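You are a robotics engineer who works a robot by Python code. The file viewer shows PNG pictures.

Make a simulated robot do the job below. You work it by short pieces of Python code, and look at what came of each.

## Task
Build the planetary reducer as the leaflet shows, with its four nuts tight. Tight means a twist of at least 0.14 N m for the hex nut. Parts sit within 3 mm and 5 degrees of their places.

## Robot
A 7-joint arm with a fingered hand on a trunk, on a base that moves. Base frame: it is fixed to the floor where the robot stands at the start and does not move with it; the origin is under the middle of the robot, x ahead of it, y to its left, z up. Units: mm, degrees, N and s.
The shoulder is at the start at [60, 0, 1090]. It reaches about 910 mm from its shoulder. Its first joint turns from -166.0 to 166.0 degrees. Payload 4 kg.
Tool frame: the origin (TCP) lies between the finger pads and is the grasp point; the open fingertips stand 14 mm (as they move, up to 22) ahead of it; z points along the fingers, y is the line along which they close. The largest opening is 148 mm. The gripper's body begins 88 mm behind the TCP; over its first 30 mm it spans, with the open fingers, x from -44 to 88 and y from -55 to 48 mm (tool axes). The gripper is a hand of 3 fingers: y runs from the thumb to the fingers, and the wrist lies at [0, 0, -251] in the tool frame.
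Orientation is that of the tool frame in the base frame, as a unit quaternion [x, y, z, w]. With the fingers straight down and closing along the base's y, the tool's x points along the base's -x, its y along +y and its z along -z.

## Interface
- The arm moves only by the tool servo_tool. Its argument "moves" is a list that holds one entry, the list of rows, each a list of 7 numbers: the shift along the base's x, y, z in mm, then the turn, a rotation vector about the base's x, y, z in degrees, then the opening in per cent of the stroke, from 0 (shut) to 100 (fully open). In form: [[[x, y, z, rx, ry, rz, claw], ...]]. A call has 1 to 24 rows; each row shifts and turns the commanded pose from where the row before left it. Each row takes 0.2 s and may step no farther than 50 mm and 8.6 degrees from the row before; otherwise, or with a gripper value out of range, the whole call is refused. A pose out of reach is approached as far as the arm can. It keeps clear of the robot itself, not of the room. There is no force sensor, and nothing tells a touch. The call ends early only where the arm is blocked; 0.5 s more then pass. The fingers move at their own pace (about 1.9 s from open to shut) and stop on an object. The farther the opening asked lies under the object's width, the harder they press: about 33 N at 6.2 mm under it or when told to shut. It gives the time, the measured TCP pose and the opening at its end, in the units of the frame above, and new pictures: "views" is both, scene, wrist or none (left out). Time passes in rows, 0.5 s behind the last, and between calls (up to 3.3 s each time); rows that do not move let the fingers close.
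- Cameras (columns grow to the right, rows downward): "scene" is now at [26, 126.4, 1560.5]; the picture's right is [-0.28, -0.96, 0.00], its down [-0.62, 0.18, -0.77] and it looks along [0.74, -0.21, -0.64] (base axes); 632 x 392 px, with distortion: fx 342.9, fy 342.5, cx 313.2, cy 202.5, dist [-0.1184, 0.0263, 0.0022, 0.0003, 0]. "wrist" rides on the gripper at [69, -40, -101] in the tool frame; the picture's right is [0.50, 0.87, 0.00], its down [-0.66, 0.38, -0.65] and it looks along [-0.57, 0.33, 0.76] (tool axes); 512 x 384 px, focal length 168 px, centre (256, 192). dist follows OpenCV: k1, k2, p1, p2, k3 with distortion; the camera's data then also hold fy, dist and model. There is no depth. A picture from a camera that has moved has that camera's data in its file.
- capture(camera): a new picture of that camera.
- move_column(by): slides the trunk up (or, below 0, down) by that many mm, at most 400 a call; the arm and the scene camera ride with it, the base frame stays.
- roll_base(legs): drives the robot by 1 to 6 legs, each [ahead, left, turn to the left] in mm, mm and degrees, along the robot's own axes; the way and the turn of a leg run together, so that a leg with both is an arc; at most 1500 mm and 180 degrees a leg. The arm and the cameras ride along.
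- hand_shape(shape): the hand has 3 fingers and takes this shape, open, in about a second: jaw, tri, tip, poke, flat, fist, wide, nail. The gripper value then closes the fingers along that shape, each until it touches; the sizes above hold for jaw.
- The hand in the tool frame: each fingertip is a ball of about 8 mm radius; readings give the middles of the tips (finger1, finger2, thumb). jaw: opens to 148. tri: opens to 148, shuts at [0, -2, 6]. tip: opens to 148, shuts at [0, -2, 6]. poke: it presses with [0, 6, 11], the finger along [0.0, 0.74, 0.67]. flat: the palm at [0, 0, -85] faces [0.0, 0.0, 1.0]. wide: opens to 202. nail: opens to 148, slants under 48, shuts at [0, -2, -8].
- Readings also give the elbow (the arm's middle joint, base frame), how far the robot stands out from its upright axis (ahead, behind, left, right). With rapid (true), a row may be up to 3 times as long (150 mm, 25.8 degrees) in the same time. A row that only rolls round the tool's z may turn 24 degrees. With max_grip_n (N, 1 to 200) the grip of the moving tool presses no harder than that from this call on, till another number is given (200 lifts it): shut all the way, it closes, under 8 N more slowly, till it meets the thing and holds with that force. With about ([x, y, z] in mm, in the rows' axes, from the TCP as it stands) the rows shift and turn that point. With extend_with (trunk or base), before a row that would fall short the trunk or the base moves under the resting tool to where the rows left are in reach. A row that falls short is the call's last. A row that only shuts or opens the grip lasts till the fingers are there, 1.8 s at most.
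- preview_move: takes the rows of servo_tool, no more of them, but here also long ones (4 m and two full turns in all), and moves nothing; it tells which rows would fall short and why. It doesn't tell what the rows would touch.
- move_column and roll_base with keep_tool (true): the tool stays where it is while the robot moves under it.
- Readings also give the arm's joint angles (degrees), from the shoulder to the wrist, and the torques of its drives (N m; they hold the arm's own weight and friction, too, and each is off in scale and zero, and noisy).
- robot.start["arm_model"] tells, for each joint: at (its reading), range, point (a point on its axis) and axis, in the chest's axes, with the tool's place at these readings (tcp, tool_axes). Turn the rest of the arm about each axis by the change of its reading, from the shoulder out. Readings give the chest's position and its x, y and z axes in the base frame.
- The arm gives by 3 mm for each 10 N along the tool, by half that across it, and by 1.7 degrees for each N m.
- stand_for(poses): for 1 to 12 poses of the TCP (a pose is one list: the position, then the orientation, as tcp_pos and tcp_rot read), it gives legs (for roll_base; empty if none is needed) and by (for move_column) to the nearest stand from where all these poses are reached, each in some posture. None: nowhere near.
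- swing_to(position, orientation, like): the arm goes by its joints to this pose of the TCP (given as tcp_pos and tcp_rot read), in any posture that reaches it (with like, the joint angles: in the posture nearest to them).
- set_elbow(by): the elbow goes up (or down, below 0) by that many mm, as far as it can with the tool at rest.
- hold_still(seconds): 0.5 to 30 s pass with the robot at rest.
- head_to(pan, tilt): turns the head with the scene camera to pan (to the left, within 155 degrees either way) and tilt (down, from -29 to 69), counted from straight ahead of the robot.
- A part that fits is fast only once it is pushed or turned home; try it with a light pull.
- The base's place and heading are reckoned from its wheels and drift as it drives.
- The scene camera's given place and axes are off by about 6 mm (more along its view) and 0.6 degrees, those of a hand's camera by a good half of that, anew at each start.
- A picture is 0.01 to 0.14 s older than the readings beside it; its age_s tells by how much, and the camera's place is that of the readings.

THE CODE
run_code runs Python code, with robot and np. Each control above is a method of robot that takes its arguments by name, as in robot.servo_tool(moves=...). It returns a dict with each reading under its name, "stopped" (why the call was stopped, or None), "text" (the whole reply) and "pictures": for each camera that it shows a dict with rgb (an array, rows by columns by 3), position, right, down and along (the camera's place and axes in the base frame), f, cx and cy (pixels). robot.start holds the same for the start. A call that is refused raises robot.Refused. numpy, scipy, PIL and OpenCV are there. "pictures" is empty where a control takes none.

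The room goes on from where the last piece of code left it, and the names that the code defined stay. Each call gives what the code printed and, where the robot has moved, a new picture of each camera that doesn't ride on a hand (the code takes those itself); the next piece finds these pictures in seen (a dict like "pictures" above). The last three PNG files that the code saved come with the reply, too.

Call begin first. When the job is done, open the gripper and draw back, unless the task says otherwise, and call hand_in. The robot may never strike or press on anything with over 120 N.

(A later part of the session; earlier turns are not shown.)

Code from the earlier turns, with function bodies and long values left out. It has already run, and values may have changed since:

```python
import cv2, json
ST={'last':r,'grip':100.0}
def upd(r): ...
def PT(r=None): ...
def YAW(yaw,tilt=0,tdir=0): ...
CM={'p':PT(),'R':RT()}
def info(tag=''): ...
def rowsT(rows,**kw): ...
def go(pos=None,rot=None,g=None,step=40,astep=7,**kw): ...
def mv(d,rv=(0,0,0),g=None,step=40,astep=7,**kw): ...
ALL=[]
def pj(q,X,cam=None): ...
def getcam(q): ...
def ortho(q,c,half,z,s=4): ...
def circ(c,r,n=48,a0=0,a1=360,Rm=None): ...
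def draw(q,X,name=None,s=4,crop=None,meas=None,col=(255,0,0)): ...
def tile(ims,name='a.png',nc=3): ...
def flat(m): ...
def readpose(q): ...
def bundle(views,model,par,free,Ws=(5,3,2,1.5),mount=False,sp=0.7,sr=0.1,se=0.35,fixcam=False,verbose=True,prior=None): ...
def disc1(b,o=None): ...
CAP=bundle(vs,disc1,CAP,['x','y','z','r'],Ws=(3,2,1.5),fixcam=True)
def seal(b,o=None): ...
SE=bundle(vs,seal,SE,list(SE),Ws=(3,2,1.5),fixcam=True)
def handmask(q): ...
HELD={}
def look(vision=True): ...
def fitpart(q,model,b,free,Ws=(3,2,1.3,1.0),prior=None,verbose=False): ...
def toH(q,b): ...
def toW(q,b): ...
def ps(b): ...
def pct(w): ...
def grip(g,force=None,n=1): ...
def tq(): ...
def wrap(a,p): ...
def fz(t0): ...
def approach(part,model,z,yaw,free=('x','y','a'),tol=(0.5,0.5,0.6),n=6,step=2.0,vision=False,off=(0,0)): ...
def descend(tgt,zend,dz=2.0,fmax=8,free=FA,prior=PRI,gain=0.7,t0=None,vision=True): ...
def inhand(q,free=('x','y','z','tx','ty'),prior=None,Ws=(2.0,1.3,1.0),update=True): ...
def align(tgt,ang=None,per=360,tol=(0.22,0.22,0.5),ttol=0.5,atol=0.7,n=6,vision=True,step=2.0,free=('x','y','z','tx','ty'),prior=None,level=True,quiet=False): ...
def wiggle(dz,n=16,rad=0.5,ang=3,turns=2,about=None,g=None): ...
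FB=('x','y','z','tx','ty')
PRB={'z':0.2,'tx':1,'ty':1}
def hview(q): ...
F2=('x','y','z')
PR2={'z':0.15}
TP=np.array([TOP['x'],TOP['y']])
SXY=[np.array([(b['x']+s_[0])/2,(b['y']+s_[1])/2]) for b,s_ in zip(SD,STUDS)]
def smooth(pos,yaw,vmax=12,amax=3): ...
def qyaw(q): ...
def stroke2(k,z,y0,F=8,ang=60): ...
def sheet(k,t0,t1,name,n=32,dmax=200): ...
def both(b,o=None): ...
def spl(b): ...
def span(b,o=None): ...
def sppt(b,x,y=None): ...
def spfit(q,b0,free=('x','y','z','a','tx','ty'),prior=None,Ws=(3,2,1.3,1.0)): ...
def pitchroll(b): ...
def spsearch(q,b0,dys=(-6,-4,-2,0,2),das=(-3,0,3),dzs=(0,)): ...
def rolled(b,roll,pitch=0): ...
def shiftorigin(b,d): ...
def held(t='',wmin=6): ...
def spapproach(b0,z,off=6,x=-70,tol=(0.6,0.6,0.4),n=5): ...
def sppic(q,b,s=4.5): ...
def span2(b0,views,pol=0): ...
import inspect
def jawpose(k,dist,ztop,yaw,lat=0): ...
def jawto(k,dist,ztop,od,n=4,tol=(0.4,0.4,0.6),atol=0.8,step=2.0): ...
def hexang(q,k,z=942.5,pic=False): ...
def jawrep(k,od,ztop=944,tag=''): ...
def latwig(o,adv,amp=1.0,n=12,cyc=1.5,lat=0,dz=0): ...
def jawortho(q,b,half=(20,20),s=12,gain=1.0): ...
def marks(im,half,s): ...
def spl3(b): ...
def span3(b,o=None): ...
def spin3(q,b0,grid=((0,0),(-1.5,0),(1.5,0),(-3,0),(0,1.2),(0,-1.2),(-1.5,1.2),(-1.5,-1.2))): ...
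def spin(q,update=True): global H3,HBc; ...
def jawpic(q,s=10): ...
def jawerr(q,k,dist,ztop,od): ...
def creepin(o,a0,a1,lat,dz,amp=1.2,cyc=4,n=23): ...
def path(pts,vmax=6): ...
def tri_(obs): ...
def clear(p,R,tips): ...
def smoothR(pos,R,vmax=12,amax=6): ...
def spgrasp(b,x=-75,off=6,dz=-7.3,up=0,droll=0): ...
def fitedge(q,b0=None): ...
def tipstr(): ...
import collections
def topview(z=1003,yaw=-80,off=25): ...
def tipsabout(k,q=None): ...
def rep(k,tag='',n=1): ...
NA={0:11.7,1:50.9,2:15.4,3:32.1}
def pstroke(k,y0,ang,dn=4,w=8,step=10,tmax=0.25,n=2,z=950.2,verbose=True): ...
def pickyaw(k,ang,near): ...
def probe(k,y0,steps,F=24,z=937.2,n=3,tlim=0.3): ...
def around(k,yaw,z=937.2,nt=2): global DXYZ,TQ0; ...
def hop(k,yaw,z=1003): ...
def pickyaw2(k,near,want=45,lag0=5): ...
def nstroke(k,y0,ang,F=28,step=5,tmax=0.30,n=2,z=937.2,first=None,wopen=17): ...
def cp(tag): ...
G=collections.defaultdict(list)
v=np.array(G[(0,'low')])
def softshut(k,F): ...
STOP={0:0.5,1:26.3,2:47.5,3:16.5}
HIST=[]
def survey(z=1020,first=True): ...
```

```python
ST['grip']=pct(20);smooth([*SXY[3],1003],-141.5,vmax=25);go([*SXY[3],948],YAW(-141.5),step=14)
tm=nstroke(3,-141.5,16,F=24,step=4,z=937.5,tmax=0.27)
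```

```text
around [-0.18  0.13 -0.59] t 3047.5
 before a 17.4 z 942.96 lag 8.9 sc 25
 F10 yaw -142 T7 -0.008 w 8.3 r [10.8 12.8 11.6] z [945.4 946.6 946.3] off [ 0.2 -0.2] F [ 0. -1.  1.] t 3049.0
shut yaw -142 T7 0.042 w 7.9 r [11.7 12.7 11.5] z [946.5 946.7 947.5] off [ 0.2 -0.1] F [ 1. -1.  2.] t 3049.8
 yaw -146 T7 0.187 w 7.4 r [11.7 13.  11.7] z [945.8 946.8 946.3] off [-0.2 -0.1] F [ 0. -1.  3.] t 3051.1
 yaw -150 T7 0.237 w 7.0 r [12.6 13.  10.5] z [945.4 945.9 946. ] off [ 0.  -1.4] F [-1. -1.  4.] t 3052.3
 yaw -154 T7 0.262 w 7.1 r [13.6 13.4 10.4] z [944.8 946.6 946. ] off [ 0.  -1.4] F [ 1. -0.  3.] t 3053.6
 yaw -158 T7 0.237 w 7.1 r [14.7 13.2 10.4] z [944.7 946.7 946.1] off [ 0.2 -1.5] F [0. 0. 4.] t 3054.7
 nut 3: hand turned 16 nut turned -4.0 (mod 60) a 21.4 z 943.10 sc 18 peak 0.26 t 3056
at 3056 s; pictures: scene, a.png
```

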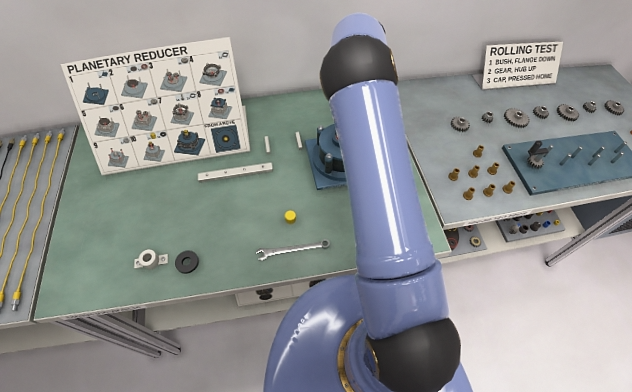

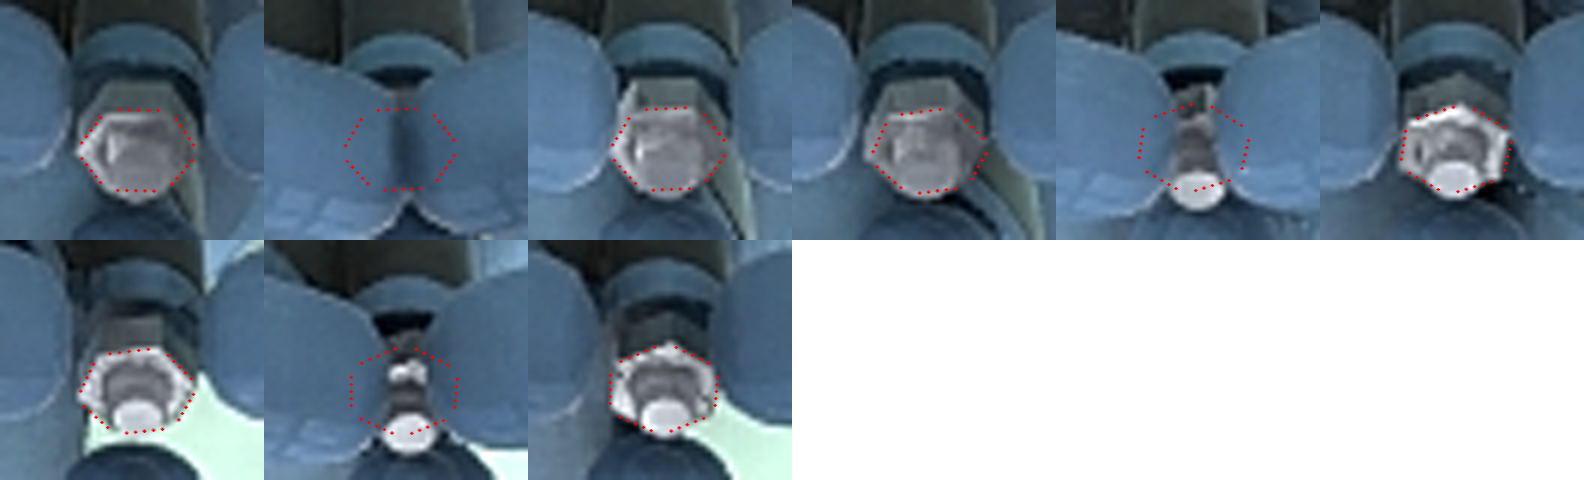

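```python
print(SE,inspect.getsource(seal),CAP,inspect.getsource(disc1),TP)
go([*SXY[3],1035],step=16)
smooth([800,-290,1040],-90,vmax=25)
qtop=look(True)
upd(robot.hand_shape(shape='tri'));ST['grip']=100
ST['grip']=pct(80)
smooth([650,-20,1000],-90,vmax=35);smooth([585,112,930],-90,vmax=25)
q=look(False);b=fitpart(q,seal,SE,['x','y'],Ws=(5,3,2,1.3,1));print(ps(b));info()
tile([draw(q,flat(seal(b))[0],None,s=2,crop=(0,0,512,384))],'b.png',1)
```

```text
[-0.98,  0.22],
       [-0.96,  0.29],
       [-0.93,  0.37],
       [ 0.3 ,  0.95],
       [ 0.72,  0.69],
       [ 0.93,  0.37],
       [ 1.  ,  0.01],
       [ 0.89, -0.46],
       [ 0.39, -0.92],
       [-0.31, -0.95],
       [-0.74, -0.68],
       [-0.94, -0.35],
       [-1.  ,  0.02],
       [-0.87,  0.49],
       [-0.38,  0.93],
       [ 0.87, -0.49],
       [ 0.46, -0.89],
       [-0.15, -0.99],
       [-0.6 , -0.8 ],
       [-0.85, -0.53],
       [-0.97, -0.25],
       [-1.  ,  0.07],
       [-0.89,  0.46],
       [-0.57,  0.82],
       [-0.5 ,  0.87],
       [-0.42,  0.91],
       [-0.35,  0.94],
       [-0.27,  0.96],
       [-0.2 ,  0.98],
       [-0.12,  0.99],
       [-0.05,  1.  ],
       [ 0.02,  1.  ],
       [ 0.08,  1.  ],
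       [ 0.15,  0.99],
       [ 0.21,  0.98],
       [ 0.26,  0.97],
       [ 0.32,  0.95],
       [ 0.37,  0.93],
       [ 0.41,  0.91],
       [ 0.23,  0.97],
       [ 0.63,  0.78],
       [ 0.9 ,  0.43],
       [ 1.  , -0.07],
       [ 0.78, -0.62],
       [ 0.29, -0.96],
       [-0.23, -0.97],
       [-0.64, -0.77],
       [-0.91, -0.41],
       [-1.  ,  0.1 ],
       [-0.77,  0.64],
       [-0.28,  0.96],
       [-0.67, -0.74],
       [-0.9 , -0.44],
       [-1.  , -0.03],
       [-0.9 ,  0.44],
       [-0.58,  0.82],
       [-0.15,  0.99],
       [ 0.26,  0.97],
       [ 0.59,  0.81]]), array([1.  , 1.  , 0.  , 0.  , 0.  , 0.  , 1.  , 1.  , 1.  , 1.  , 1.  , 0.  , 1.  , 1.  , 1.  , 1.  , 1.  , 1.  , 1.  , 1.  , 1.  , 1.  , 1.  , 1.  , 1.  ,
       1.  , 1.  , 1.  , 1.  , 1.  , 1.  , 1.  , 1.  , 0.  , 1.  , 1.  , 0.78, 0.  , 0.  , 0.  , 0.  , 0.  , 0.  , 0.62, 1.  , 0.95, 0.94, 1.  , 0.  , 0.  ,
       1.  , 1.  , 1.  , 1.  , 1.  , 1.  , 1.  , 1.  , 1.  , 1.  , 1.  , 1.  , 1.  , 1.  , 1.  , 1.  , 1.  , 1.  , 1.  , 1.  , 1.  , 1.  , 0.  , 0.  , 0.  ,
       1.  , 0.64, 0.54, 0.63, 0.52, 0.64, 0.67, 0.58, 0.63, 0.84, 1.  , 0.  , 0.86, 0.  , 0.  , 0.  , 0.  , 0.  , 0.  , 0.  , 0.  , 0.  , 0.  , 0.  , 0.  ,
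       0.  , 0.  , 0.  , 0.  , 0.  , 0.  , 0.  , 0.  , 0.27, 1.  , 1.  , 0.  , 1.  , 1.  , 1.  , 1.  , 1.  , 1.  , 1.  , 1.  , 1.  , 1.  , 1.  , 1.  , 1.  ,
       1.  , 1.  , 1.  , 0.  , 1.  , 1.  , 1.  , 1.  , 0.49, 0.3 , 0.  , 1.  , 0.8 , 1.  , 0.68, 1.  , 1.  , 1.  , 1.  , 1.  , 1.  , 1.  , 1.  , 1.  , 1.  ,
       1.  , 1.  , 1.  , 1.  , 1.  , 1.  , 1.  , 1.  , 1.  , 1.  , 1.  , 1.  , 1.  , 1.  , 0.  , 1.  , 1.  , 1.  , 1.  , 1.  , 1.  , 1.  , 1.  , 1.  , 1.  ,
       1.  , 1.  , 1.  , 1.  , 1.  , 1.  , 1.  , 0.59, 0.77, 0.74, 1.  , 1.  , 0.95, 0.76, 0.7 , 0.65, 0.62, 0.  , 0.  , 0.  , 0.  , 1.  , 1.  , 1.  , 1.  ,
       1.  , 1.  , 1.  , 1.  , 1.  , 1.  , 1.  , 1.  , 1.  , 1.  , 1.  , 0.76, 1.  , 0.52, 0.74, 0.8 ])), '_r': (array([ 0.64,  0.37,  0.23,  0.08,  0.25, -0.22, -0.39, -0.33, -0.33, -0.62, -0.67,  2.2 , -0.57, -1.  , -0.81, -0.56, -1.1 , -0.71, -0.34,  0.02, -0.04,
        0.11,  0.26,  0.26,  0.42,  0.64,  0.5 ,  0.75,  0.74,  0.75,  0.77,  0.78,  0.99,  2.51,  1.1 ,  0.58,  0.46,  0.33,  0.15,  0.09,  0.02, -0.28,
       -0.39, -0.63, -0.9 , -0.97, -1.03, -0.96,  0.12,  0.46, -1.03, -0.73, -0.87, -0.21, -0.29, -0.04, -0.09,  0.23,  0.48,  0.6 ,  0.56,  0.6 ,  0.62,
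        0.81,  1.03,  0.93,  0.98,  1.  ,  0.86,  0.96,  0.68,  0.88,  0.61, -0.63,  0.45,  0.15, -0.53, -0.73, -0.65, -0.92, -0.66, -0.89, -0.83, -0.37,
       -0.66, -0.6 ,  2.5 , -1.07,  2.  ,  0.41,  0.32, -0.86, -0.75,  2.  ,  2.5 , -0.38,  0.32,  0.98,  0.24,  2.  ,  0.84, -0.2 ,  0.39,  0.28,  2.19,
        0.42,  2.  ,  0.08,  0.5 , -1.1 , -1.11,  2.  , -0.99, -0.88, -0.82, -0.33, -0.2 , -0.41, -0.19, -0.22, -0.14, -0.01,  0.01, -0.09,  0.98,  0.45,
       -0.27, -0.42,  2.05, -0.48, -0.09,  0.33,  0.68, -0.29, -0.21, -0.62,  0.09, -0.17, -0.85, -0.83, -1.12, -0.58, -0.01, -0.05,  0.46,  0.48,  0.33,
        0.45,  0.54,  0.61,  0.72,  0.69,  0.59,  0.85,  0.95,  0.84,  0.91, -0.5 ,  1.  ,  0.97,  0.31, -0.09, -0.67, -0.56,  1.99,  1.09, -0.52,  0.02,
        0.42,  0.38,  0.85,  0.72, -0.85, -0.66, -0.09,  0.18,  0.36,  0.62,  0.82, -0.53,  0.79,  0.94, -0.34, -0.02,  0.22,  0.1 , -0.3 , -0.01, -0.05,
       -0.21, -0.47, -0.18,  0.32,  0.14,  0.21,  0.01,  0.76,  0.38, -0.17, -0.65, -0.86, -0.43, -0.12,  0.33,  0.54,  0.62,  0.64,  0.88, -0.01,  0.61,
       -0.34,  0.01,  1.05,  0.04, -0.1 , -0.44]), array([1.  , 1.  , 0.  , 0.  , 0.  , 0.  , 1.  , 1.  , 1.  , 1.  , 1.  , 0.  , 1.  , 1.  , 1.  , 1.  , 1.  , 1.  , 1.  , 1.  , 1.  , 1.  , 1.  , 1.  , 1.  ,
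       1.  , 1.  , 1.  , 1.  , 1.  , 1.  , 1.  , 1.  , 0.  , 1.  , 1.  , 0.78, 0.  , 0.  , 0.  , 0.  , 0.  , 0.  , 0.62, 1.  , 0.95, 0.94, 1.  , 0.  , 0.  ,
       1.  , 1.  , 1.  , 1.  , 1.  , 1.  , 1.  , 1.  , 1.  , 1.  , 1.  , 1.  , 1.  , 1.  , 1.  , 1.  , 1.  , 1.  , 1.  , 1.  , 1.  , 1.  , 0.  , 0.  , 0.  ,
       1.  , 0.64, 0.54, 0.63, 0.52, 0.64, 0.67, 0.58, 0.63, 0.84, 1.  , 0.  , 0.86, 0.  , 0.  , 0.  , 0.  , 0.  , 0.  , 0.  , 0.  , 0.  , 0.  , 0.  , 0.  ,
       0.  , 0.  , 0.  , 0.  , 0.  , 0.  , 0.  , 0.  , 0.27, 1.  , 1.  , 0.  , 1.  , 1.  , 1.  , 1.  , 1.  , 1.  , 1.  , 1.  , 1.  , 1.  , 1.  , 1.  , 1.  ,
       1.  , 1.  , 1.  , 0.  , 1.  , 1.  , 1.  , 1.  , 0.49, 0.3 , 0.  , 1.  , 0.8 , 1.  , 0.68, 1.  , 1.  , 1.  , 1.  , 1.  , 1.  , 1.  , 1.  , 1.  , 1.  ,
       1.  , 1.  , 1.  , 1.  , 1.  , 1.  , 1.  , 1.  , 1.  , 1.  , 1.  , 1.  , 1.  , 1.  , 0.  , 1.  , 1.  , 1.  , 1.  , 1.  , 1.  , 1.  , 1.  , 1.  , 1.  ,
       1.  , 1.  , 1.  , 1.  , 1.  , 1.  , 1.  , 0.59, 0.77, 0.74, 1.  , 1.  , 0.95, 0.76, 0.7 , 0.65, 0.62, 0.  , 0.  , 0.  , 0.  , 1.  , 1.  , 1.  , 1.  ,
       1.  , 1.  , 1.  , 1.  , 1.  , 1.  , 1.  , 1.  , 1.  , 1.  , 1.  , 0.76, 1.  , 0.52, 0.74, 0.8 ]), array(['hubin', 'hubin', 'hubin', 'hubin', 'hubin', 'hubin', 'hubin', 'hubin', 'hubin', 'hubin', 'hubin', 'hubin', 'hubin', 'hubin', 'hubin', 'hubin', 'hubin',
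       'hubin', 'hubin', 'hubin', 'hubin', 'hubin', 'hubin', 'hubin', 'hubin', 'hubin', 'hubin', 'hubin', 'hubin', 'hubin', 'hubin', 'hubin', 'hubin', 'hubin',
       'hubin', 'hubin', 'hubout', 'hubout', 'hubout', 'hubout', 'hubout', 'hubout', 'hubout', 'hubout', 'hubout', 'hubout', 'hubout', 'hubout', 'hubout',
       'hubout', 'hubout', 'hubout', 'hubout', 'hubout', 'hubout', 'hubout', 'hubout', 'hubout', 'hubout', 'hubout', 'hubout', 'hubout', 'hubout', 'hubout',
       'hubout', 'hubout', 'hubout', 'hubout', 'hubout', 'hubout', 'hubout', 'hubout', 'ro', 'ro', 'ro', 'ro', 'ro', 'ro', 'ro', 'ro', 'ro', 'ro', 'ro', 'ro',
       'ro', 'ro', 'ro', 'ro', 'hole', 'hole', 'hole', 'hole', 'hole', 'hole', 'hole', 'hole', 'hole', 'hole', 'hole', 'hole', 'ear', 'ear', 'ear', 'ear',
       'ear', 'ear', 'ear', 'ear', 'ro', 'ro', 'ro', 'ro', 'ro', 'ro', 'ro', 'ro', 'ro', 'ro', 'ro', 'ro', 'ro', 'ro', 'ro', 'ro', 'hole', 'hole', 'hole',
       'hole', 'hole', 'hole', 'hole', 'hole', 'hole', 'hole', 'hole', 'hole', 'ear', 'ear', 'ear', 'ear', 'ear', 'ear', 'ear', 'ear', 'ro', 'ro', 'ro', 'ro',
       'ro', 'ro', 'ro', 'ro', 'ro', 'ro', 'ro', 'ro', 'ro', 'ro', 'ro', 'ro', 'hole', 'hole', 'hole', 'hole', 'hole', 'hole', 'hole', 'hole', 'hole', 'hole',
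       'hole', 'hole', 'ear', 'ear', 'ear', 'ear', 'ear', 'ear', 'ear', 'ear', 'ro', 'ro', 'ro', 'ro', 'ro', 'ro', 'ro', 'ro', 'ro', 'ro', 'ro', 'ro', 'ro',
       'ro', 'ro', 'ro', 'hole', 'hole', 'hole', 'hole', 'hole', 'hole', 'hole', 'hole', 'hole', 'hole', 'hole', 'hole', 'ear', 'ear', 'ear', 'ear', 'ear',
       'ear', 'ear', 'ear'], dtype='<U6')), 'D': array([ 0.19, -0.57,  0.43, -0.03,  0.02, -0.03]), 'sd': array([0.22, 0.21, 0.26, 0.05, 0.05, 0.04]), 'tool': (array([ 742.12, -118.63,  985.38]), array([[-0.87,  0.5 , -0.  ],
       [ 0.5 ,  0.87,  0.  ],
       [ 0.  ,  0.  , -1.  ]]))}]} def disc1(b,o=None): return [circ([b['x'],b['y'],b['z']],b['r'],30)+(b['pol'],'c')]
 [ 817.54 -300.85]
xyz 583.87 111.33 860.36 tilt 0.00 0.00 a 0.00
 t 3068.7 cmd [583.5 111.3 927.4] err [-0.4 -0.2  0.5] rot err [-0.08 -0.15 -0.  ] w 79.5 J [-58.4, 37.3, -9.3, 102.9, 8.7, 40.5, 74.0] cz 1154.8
at 3069 s; pictures: scene, b.png
```

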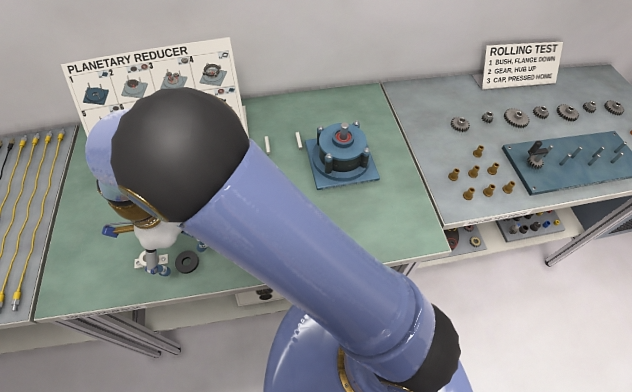

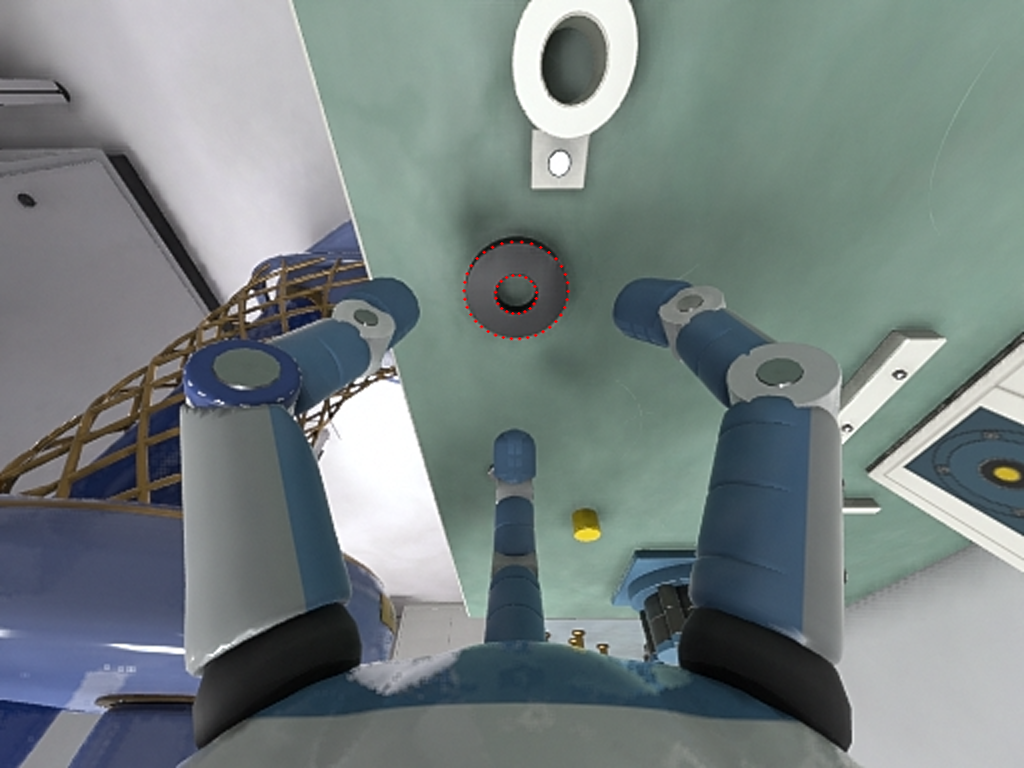

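```python
SEb={k:v for k,v in b.items() if not isinstance(v,(list,dict))}; print({k:round(float(v),1) for k,v in SEb.items()})
ST['grip']=pct(72)
q,b=approach(SEb,seal,880,-90,free=('x','y'),tol=(1,1,1.5),n=2,step=5);q1=q
q,b=approach(b,seal,864.6,-90,free=('x','y'),tol=(0.6,0.6,0.5),n=3)
q2=dict(q);q2['rgb']=(np.clip(q['rgb']/255.,0,1)**0.55*255).astype(np.uint8)
tile([draw(q2,flat(seal(b))[0],None,s=6,crop=(180,110,330,240))],'b.png',1)
```

```text
{'x': 583.9, 'y': 111.3, 'z': 860.4, 'ro': 27.5, 'ri': 11.0}
 approach 2 err [-0.5   0.16  0.83] [-0.05 -0.1  -0.05] xyz 584.15 111.78 860.36 tilt 0.00 0.00 a 0.00
 approach 3 err [-0.19 -1.37  0.21] [ 0.34 -0.12  0.02] xyz 584.62 111.76 860.36 tilt 0.00 0.00 a 0.00
at 3074 s; pictures: scene, b.png
```

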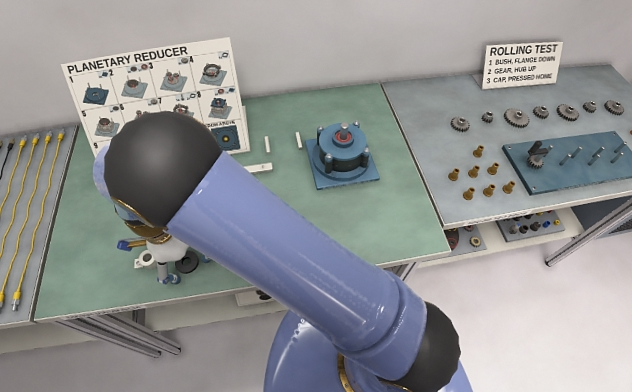

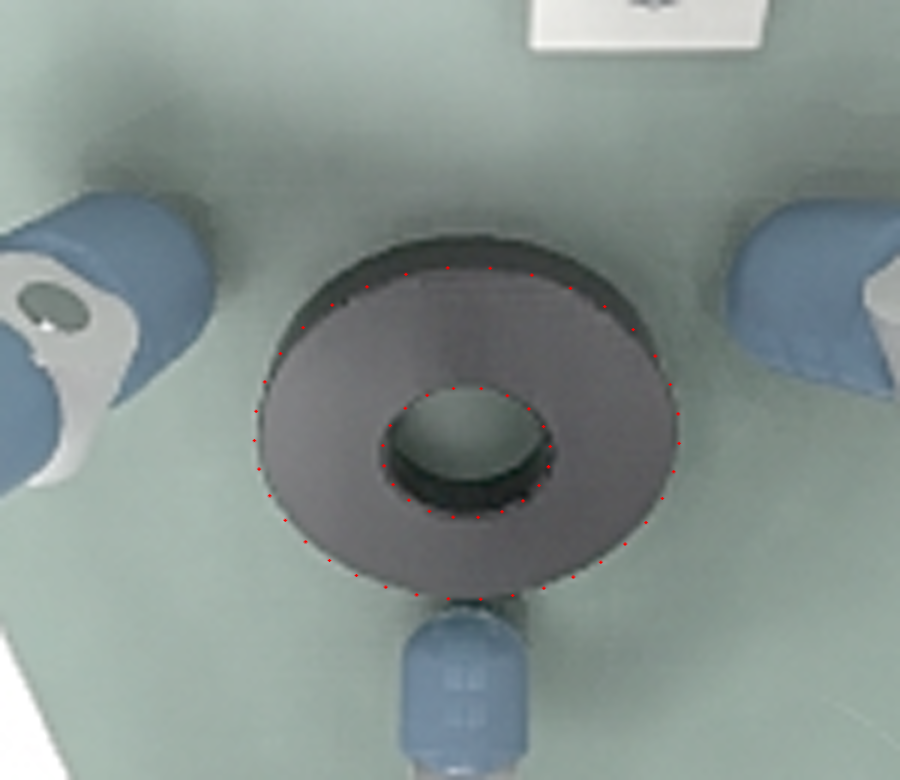

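```python
mv([0,-0.8,-0.6],step=2)
grip(pct(60),200,1);grip(0,6,2);grip(0,12,1)
q=look(False);b=fitpart(q,seal,b,['x','y']);HELD.clear();HELD.update(b=toH(q,dict(b,tx=0.,ty=0.,a=0.)),cyl=[(27.5,-11,0)],model=seal);print(ps(HELD['b']))
mv([0,0,12],step=4);q=look(False);hb=inhand(q,FB,PRB);print(ps(hb));held('up',45)
smooth([600,80,960],-90,vmax=20);q=look(False);hb=inhand(q,FB,PRB);print(ps(hb));held('up',45)
tile([draw(hview(q),flat(seal(hb))[0],None,s=5,crop=(180,110,330,240))],'b.png',1)
```

```text
grip 61.0 [[33.6, 20.1, 5.9], [-35.3, 20.5, 6.7], [-0.5, -37.5, 5.8]]
grip 47.1 [[29.1, 17.1, 6.9], [-29.1, 17.8, 6.0], [0.4, -29.7, 5.6]]
grip 46.5 [[27.3, 16.0, 5.3], [-29.1, 17.8, 6.0], [0.4, -29.7, 5.6]]
xyz 1.70 1.48 -4.07 tilt 0.00 0.31 a 90.01
xyz 2.25 1.51 -4.14 tilt -0.01 1.15 a 90.01
up 46.4 [586. 112. 876.]
xyz 2.34 1.53 -4.20 tilt 0.01 1.42 a 90.01
up 46.4 [599.  79. 961.]
at 3081 s; pictures: scene, b.png
```

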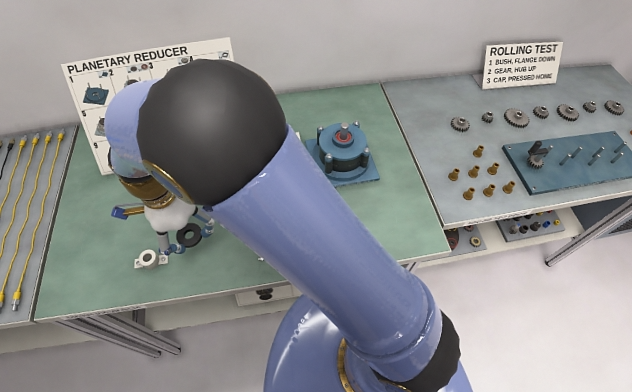

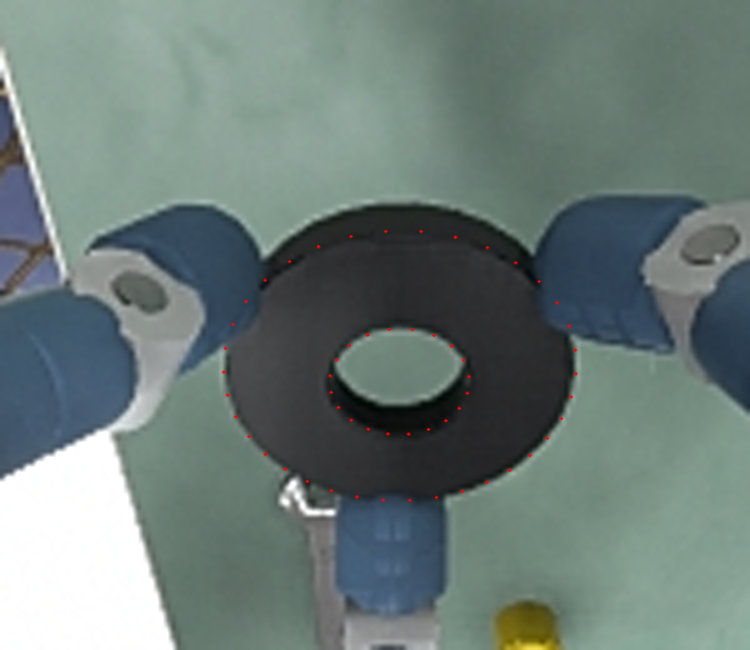

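```python
vs=[]
for x in ALL:
    if x['cam']=='wrist' and x['r']['clock']>2600 and 'sd' in x:
        c=np.array([816.8,-301.5,988.8]);o=getcam(x)[0];u,v=pj(x,c)
        if 25<u<490 and 25<v<290 and (c-o)@getcam(x)[1][:,2]>30 and handmask(x)[int(v)-12:int(v)+13,int(u)-12:int(u)+13].mean()<0.05 and np.linalg.norm(c-o)<170: vs.append(x)
print(len(vs),[x['r']['clock'] for x in vs])
vs=vs[-8:]
ims=[]
for x in vs:
    im=ortho(x,(816.8,-301.5),14,988.8,s=12).copy();cv2.circle(im,(168,168),120,(255,0,0),1);cv2.putText(im,'%d'%x['r']['clock'],(3,18),cv2.FONT_HERSHEY_SIMPLEX,0.6,(255,255,0),2);ims.append(im)
tile(ims,'c.png',4)
```

```text
60 [2638.4, 2641.3, 2662.1, 2664.2, 2672.4, 2673.0, 2673.5, 2678.8, 2679.3, 2685.6, 2686.1, 2686.8, 2695.8, 2697.8, 2698.3, 2698.9, 2699.6, 2700.0, 2712.9, 2715.2, 2715.7, 2716.3, 2717.0, 2717.9, 2740.8, 2743.1, 2743.8, 2744.9, 2759.8, 2760.3, 2761.0, 2761.7, 2774.2, 2775.4, 2786.0, 2787.3, 2787.7, 2788.2, 2801.6, 2811.9, 2812.5, 2813.2, 2824.3, 2825.5, 2825.8, 2826.2, 2826.7, 2827.2, 2838.4, 2839.5, 2840.0, 2855.6, 2989.3, 2993.0, 3001.0, 3014.5, 3020.3, 3020.9, 3021.5, 3036.9]
at 3081 s; pictures: c.png
```

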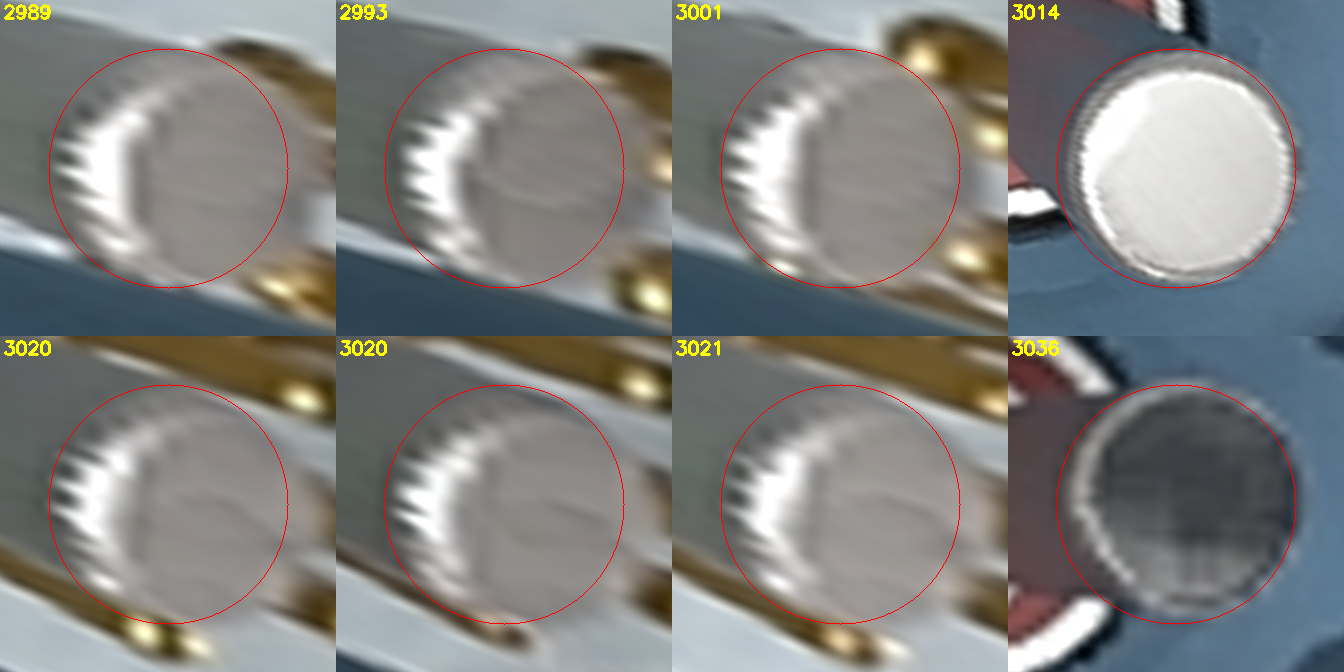

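```python
TP=np.array([817.4,-301.5])
smooth([680,-120,1035],-90,vmax=30);smooth([816,-299,1030],-90,vmax=25);held('over',45)
q,w=align([*TP,1006],None,tol=(0.35,0.35,1.0),ttol=1.2,n=4,free=FB,prior=PRB)
tile([draw(q,np.vstack([flat(seal(w))[0],circ([*TP,990.8],8.5,24)[0]]),None,s=5,crop=(160,60,350,240))],'b.png',1)
```

```text
over 46.7 [ 816. -299. 1030.]
 al 0 err [ -0.91  -1.11 -18.94] rot [-1.36 -0.17  0.  ] | hand xyz 2.07 1.52 -4.23 tilt 0.01 1.28 a 90.01
 al 1 err [-0.33  0.51 -0.49] rot [-0.25 -0.09  0.  ] | hand xyz 2.30 1.52 -4.26 tilt 0.20 1.13 a 90.01
 al 2 err [0.58 0.21 0.51] rot [-0.08 -0.11  0.  ] | hand xyz 2.36 1.48 -4.30 tilt 0.18 1.02 a 90.01
 al 3 err [0.61 0.14 0.47] rot [-0.02 -0.08  0.  ] | hand xyz 2.42 1.47 -4.35 tilt 0.21 0.98 a 90.01
 al 4 err [ 0.17 -0.73 -0.2 ] rot [-0.01 -0.19  0.  ] | hand xyz 2.44 1.51 -4.39 tilt 0.12 0.93 a 90.01
at 3090 s; pictures: scene, b.png
```

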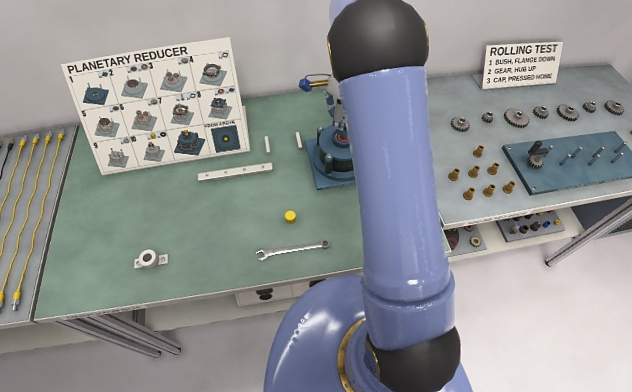

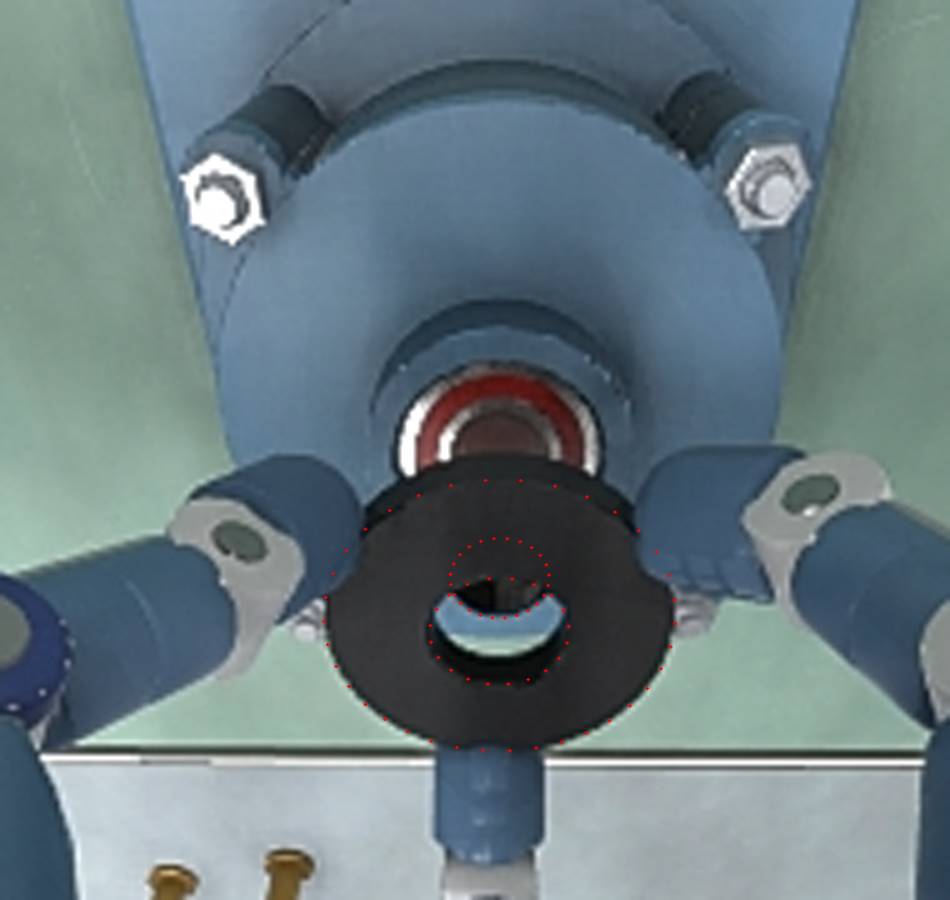

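```python
TQ0=tq()
mv([0.1,-0.5,-5],step=2.5)
HELD['shaft']=True
q,w,f=descend(TP,988,dz=4,fmax=6,free=F2,prior=PR2,t0=TQ0,gain=0.5)
if f[2]<6:
    mv([0,0,-(w['z']-967)],step=3.5);q=look();w=toW(q,inhand(q,F2,PR2));print(ps(w),fz(TQ0)[:3].round(1))
tile([draw(q,flat(seal(w))[0],None,s=5,crop=(160,60,350,240))],'b.png',1)
```

```text
xyz 817.89 -302.61 998.05 tilt 0.02 -0.27 a 0.05 | hand z -4.42 F [ 0.5 -0.   0.4]
   xyz 818.23 -302.43 994.00 tilt -0.01 -0.28 a 0.08 | hand z -4.43 F [ 2.1 -0.1 -0.5]
   xyz 817.68 -301.59 989.45 tilt -0.04 -0.29 a 0.06 | hand z -4.40 F [ 3.3 -0.9  0.5]
   xyz 815.87 -302.10 986.69 tilt -0.03 -0.29 a 0.06 | hand z -4.40 F [ 1.  -0.4 -0.1]
xyz 816.76 -301.13 967.69 tilt -0.10 -0.31 a 0.11 [ 0.7 -0.4  0.5]
at 3099 s; pictures: scene, b.png
```

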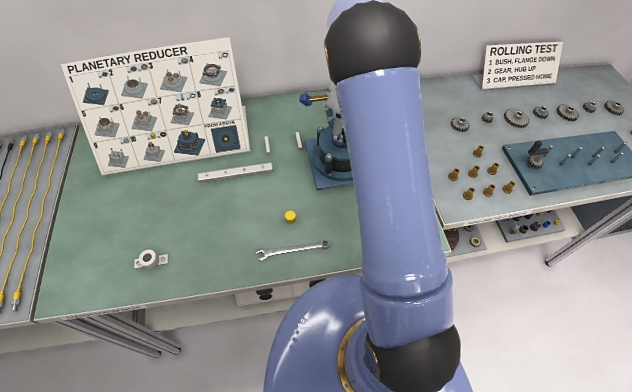

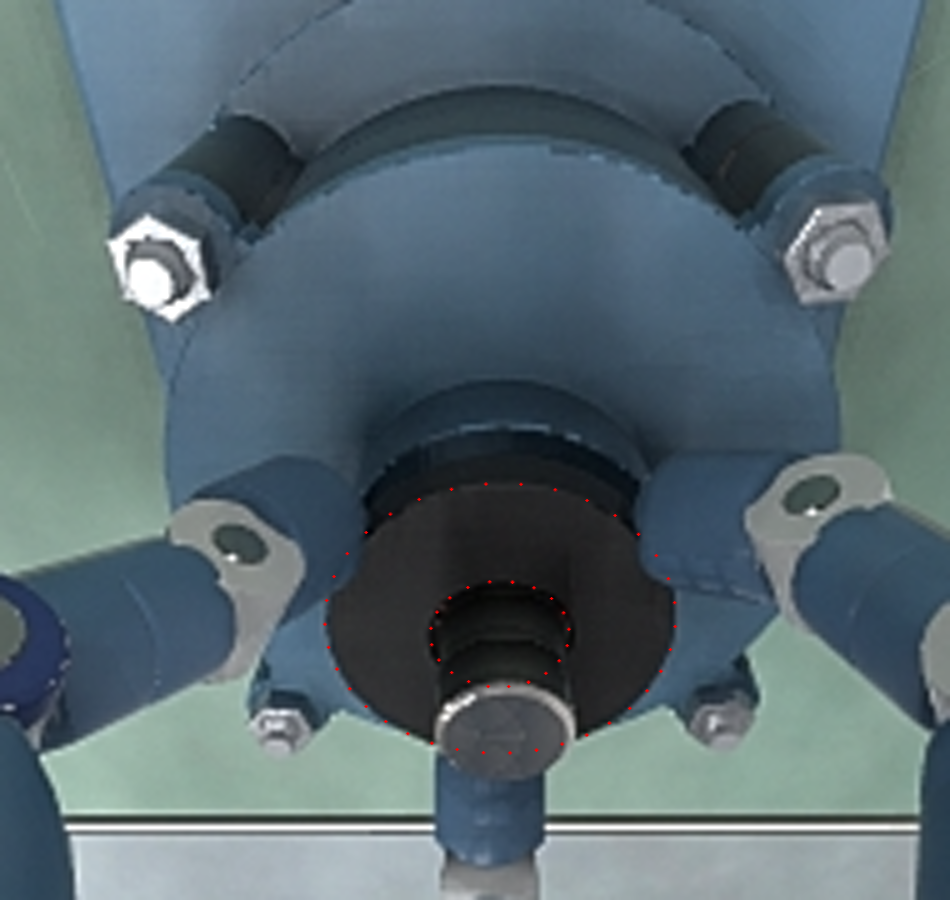

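```python
q,w,f=descend((816.9,-301.5),956.5,dz=2.5,fmax=7,free=F2,prior=PR2,t0=TQ0,gain=0.6)
q2=dict(q);q2['rgb']=(np.clip(q['rgb']/255.,0,1)**0.6*255).astype(np.uint8)
tile([draw(q2,flat(seal(w))[0],None,s=6,crop=(180,100,330,240))],'b.png',1)
```

```text
xyz 816.33 -301.58 964.81 tilt -0.08 -0.32 a 0.02 | hand z -4.44 F [ 4.8 -0.6 -0.4]
   xyz 817.17 -301.85 962.61 tilt -0.07 -0.22 a -0.02 | hand z -4.45 F [ 1.1 -0.3  0. ]
   xyz 817.94 -300.08 962.19 tilt -0.08 -0.31 a -0.03 | hand z -4.48 F [2.6 1.5 4.1]
   xyz 817.22 -300.78 960.04 tilt 0.04 -0.54 a -0.21 | hand z -4.51 F [6.9 3.8 9.1]
at 3105 s; pictures: scene, b.png
```

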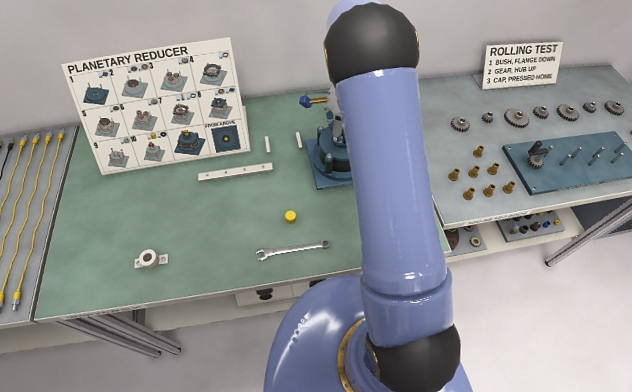

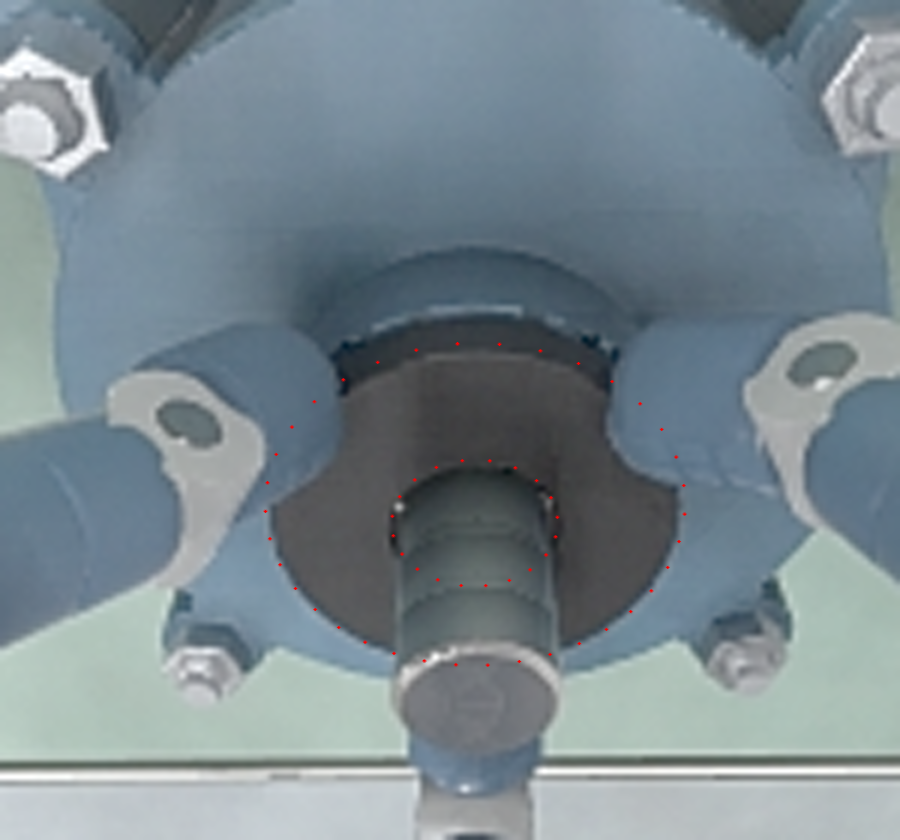

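```python
mv([0.6,0.2,-1.5],step=1);wiggle(-1.5,n=10,rad=0.6,ang=3,turns=2)
q=look();w=toW(q,inhand(q,F2,PR2));print(ps(w),fz(TQ0)[:3].round(1),ST['last']['fingertips'])
q2=dict(q);q2['rgb']=(np.clip(q['rgb']/255.,0,1)**0.6*255).astype(np.uint8)
tile([draw(q2,flat(seal(w))[0],None,s=6,crop=(180,100,330,240))],'b.png',1)
```

```text
xyz 818.01 -301.38 960.72 tilt -0.36 -0.55 a -0.14 [ 6.1  0.4 16.4] [[23.6, 11.9, 2.6], [-24.9, 17.3, 5.5], [0.5, -26.7, 6.1]]
at 3108 s; pictures: scene, b.png
```

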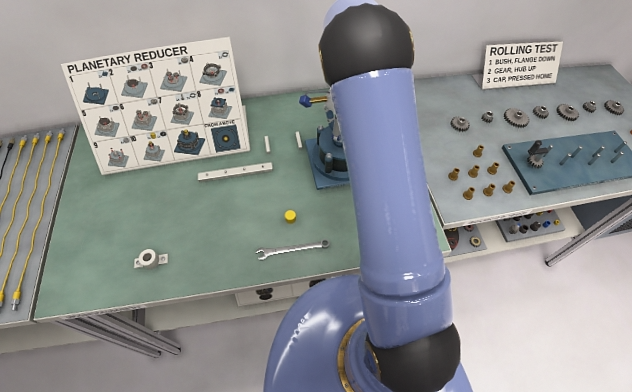

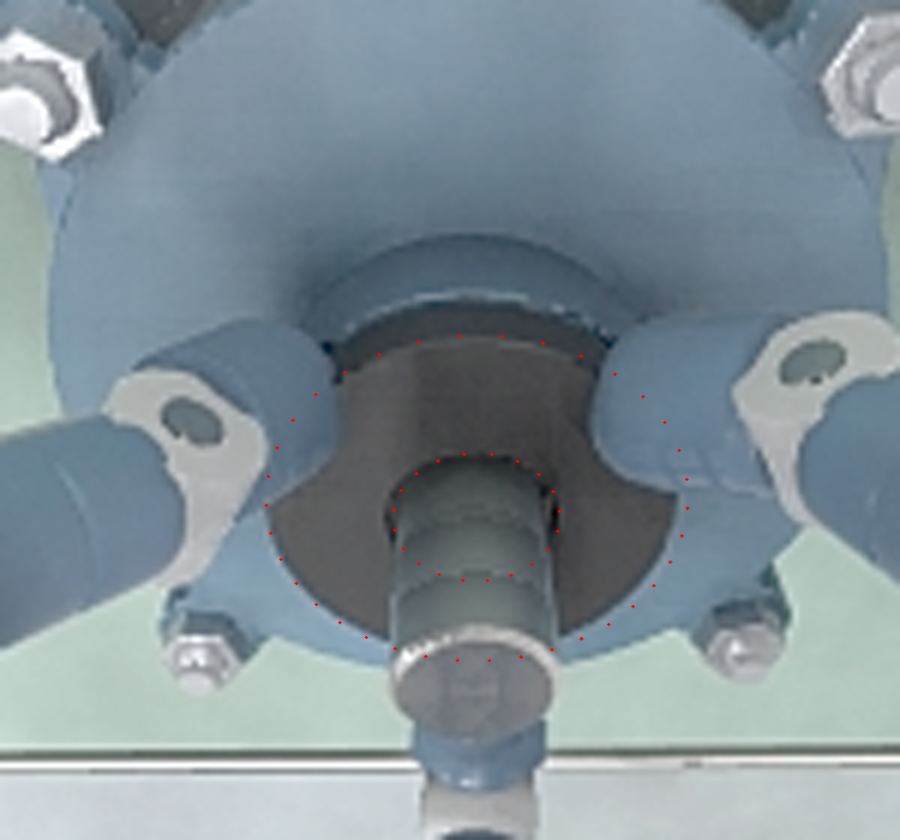

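```python
rowsT([[0,0,3,0,0,0,pct(70)],[0,0,3,0,0,0,pct(70)]],max_grip_n=200);HELD.clear()
mv([0,0,10],step=5);v1=look()
go([816,-300,1020],step=14);smooth([800,-290,1025],-20,vmax=20);v2=look()
b0=dict(SEb,x=816.9,y=-301.5,z=958.5,tx=0.,ty=0.,a=0.)
vs=[]
for x in (v1,v2):
    h={k:v for k,v in x.items() if k!='D'};h['occ']=[(TP[0],TP[1],11,955,991)];vs.append(h)
bs=bundle(vs,seal,b0,['x','y','z','tx','ty'],Ws=(3,2,1.3,1.0),fixcam=True,verbose=False,sp=0.15,sr=0.03);print(ps(bs))
def gam(q,g=0.6):
    q2=dict(q);q2['rgb']=(np.clip(q['rgb']/255.,0,1)**g*255).astype(np.uint8);return q2
tile([draw(gam(x),flat(seal(bs))[0],None,s=7) for x in (v1,v2)],'b.png',2)
```

```text
xyz 817.59 -301.84 959.50 tilt 2.24 1.61 a 0.00
at 3115 s; pictures: scene, b.png
```

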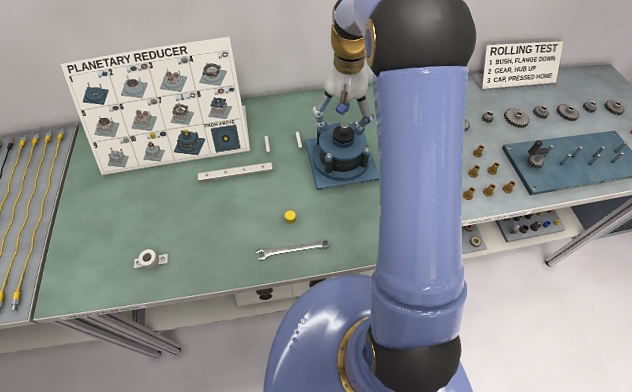

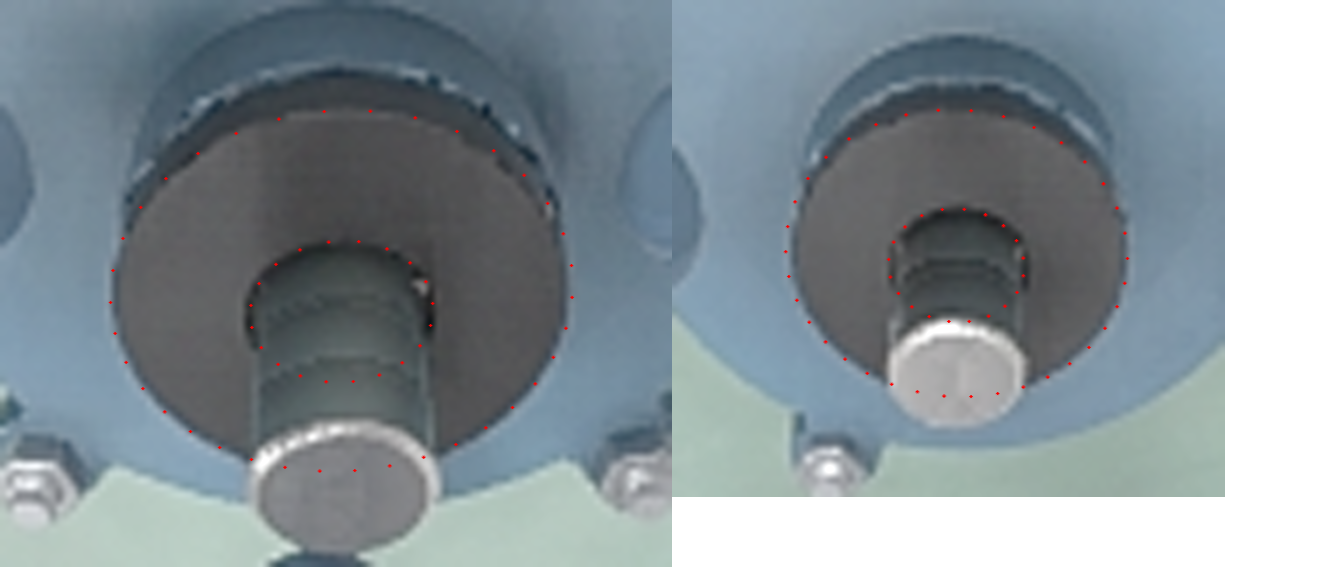

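```python
ST['grip']=pct(28)
smooth([817.3,-301.5,1012],-20,vmax=12);q=look()
go([817.3,-301.5,977],step=9);q=look();go([817.3,-301.5,975],step=2);TQ0=tq();print(ST['last']['fingertips'])
for i in range(4):
    mv([0,0,-4.5],step=2.3);f=fz(TQ0);t=np.array(ST['last']['fingertips']);print('cmd %.1f'%CM['p'][2],'ball z',(PT()[2]-0.4-t[:,2]).round(1),np.hypot(t[:,0],t[:,1]).round(1),'F',f[:3].round(0))
    if f[2]>32: break
go([817.3,-301.5,985],step=7);v3=look()
go([817.3,-301.5,1022],step=14);v4=look()
vs=[]
for x in (v3,v4):
    h={k:v for k,v in x.items() if k!='D'};h['occ']=[(TP[0],TP[1],11,955,991)];vs.append(h)
bs2=bundle(vs,seal,b0,['x','y','z'],Ws=(3,2,1.3,1.0),fixcam=True,verbose=False,sp=0.15,sr=0.03);print(ps(bs2))
tile([draw(gam(x),flat(seal(bs2))[0],None,s=7) for x in (v3,v4)],'b.png',2)
```

```text
[[19.1, 11.6, 5.5], [-19.4, 11.3, 6.7], [0.3, -21.7, 5.5]]
cmd 970.5 ball z [970.8 968.3 969.5] [22.1 22.5 21.7] F [-2.  1.  9.]
cmd 966.0 ball z [969.7 968.4 969.6] [21.7 22.5 21.7] F [-2. -2. 18.]
cmd 961.5 ball z [969.6 968.6 969.8] [21.2 22.5 21.7] F [-3. -1. 31.]
cmd 957.0 ball z [969.5 968.4 969.6] [21.4 22.5 21.7] F [-4. -3. 42.]
xyz 816.74 -301.14 959.69 tilt 0.00 0.00 a 0.00
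at 3124 s; pictures: scene, b.png
```

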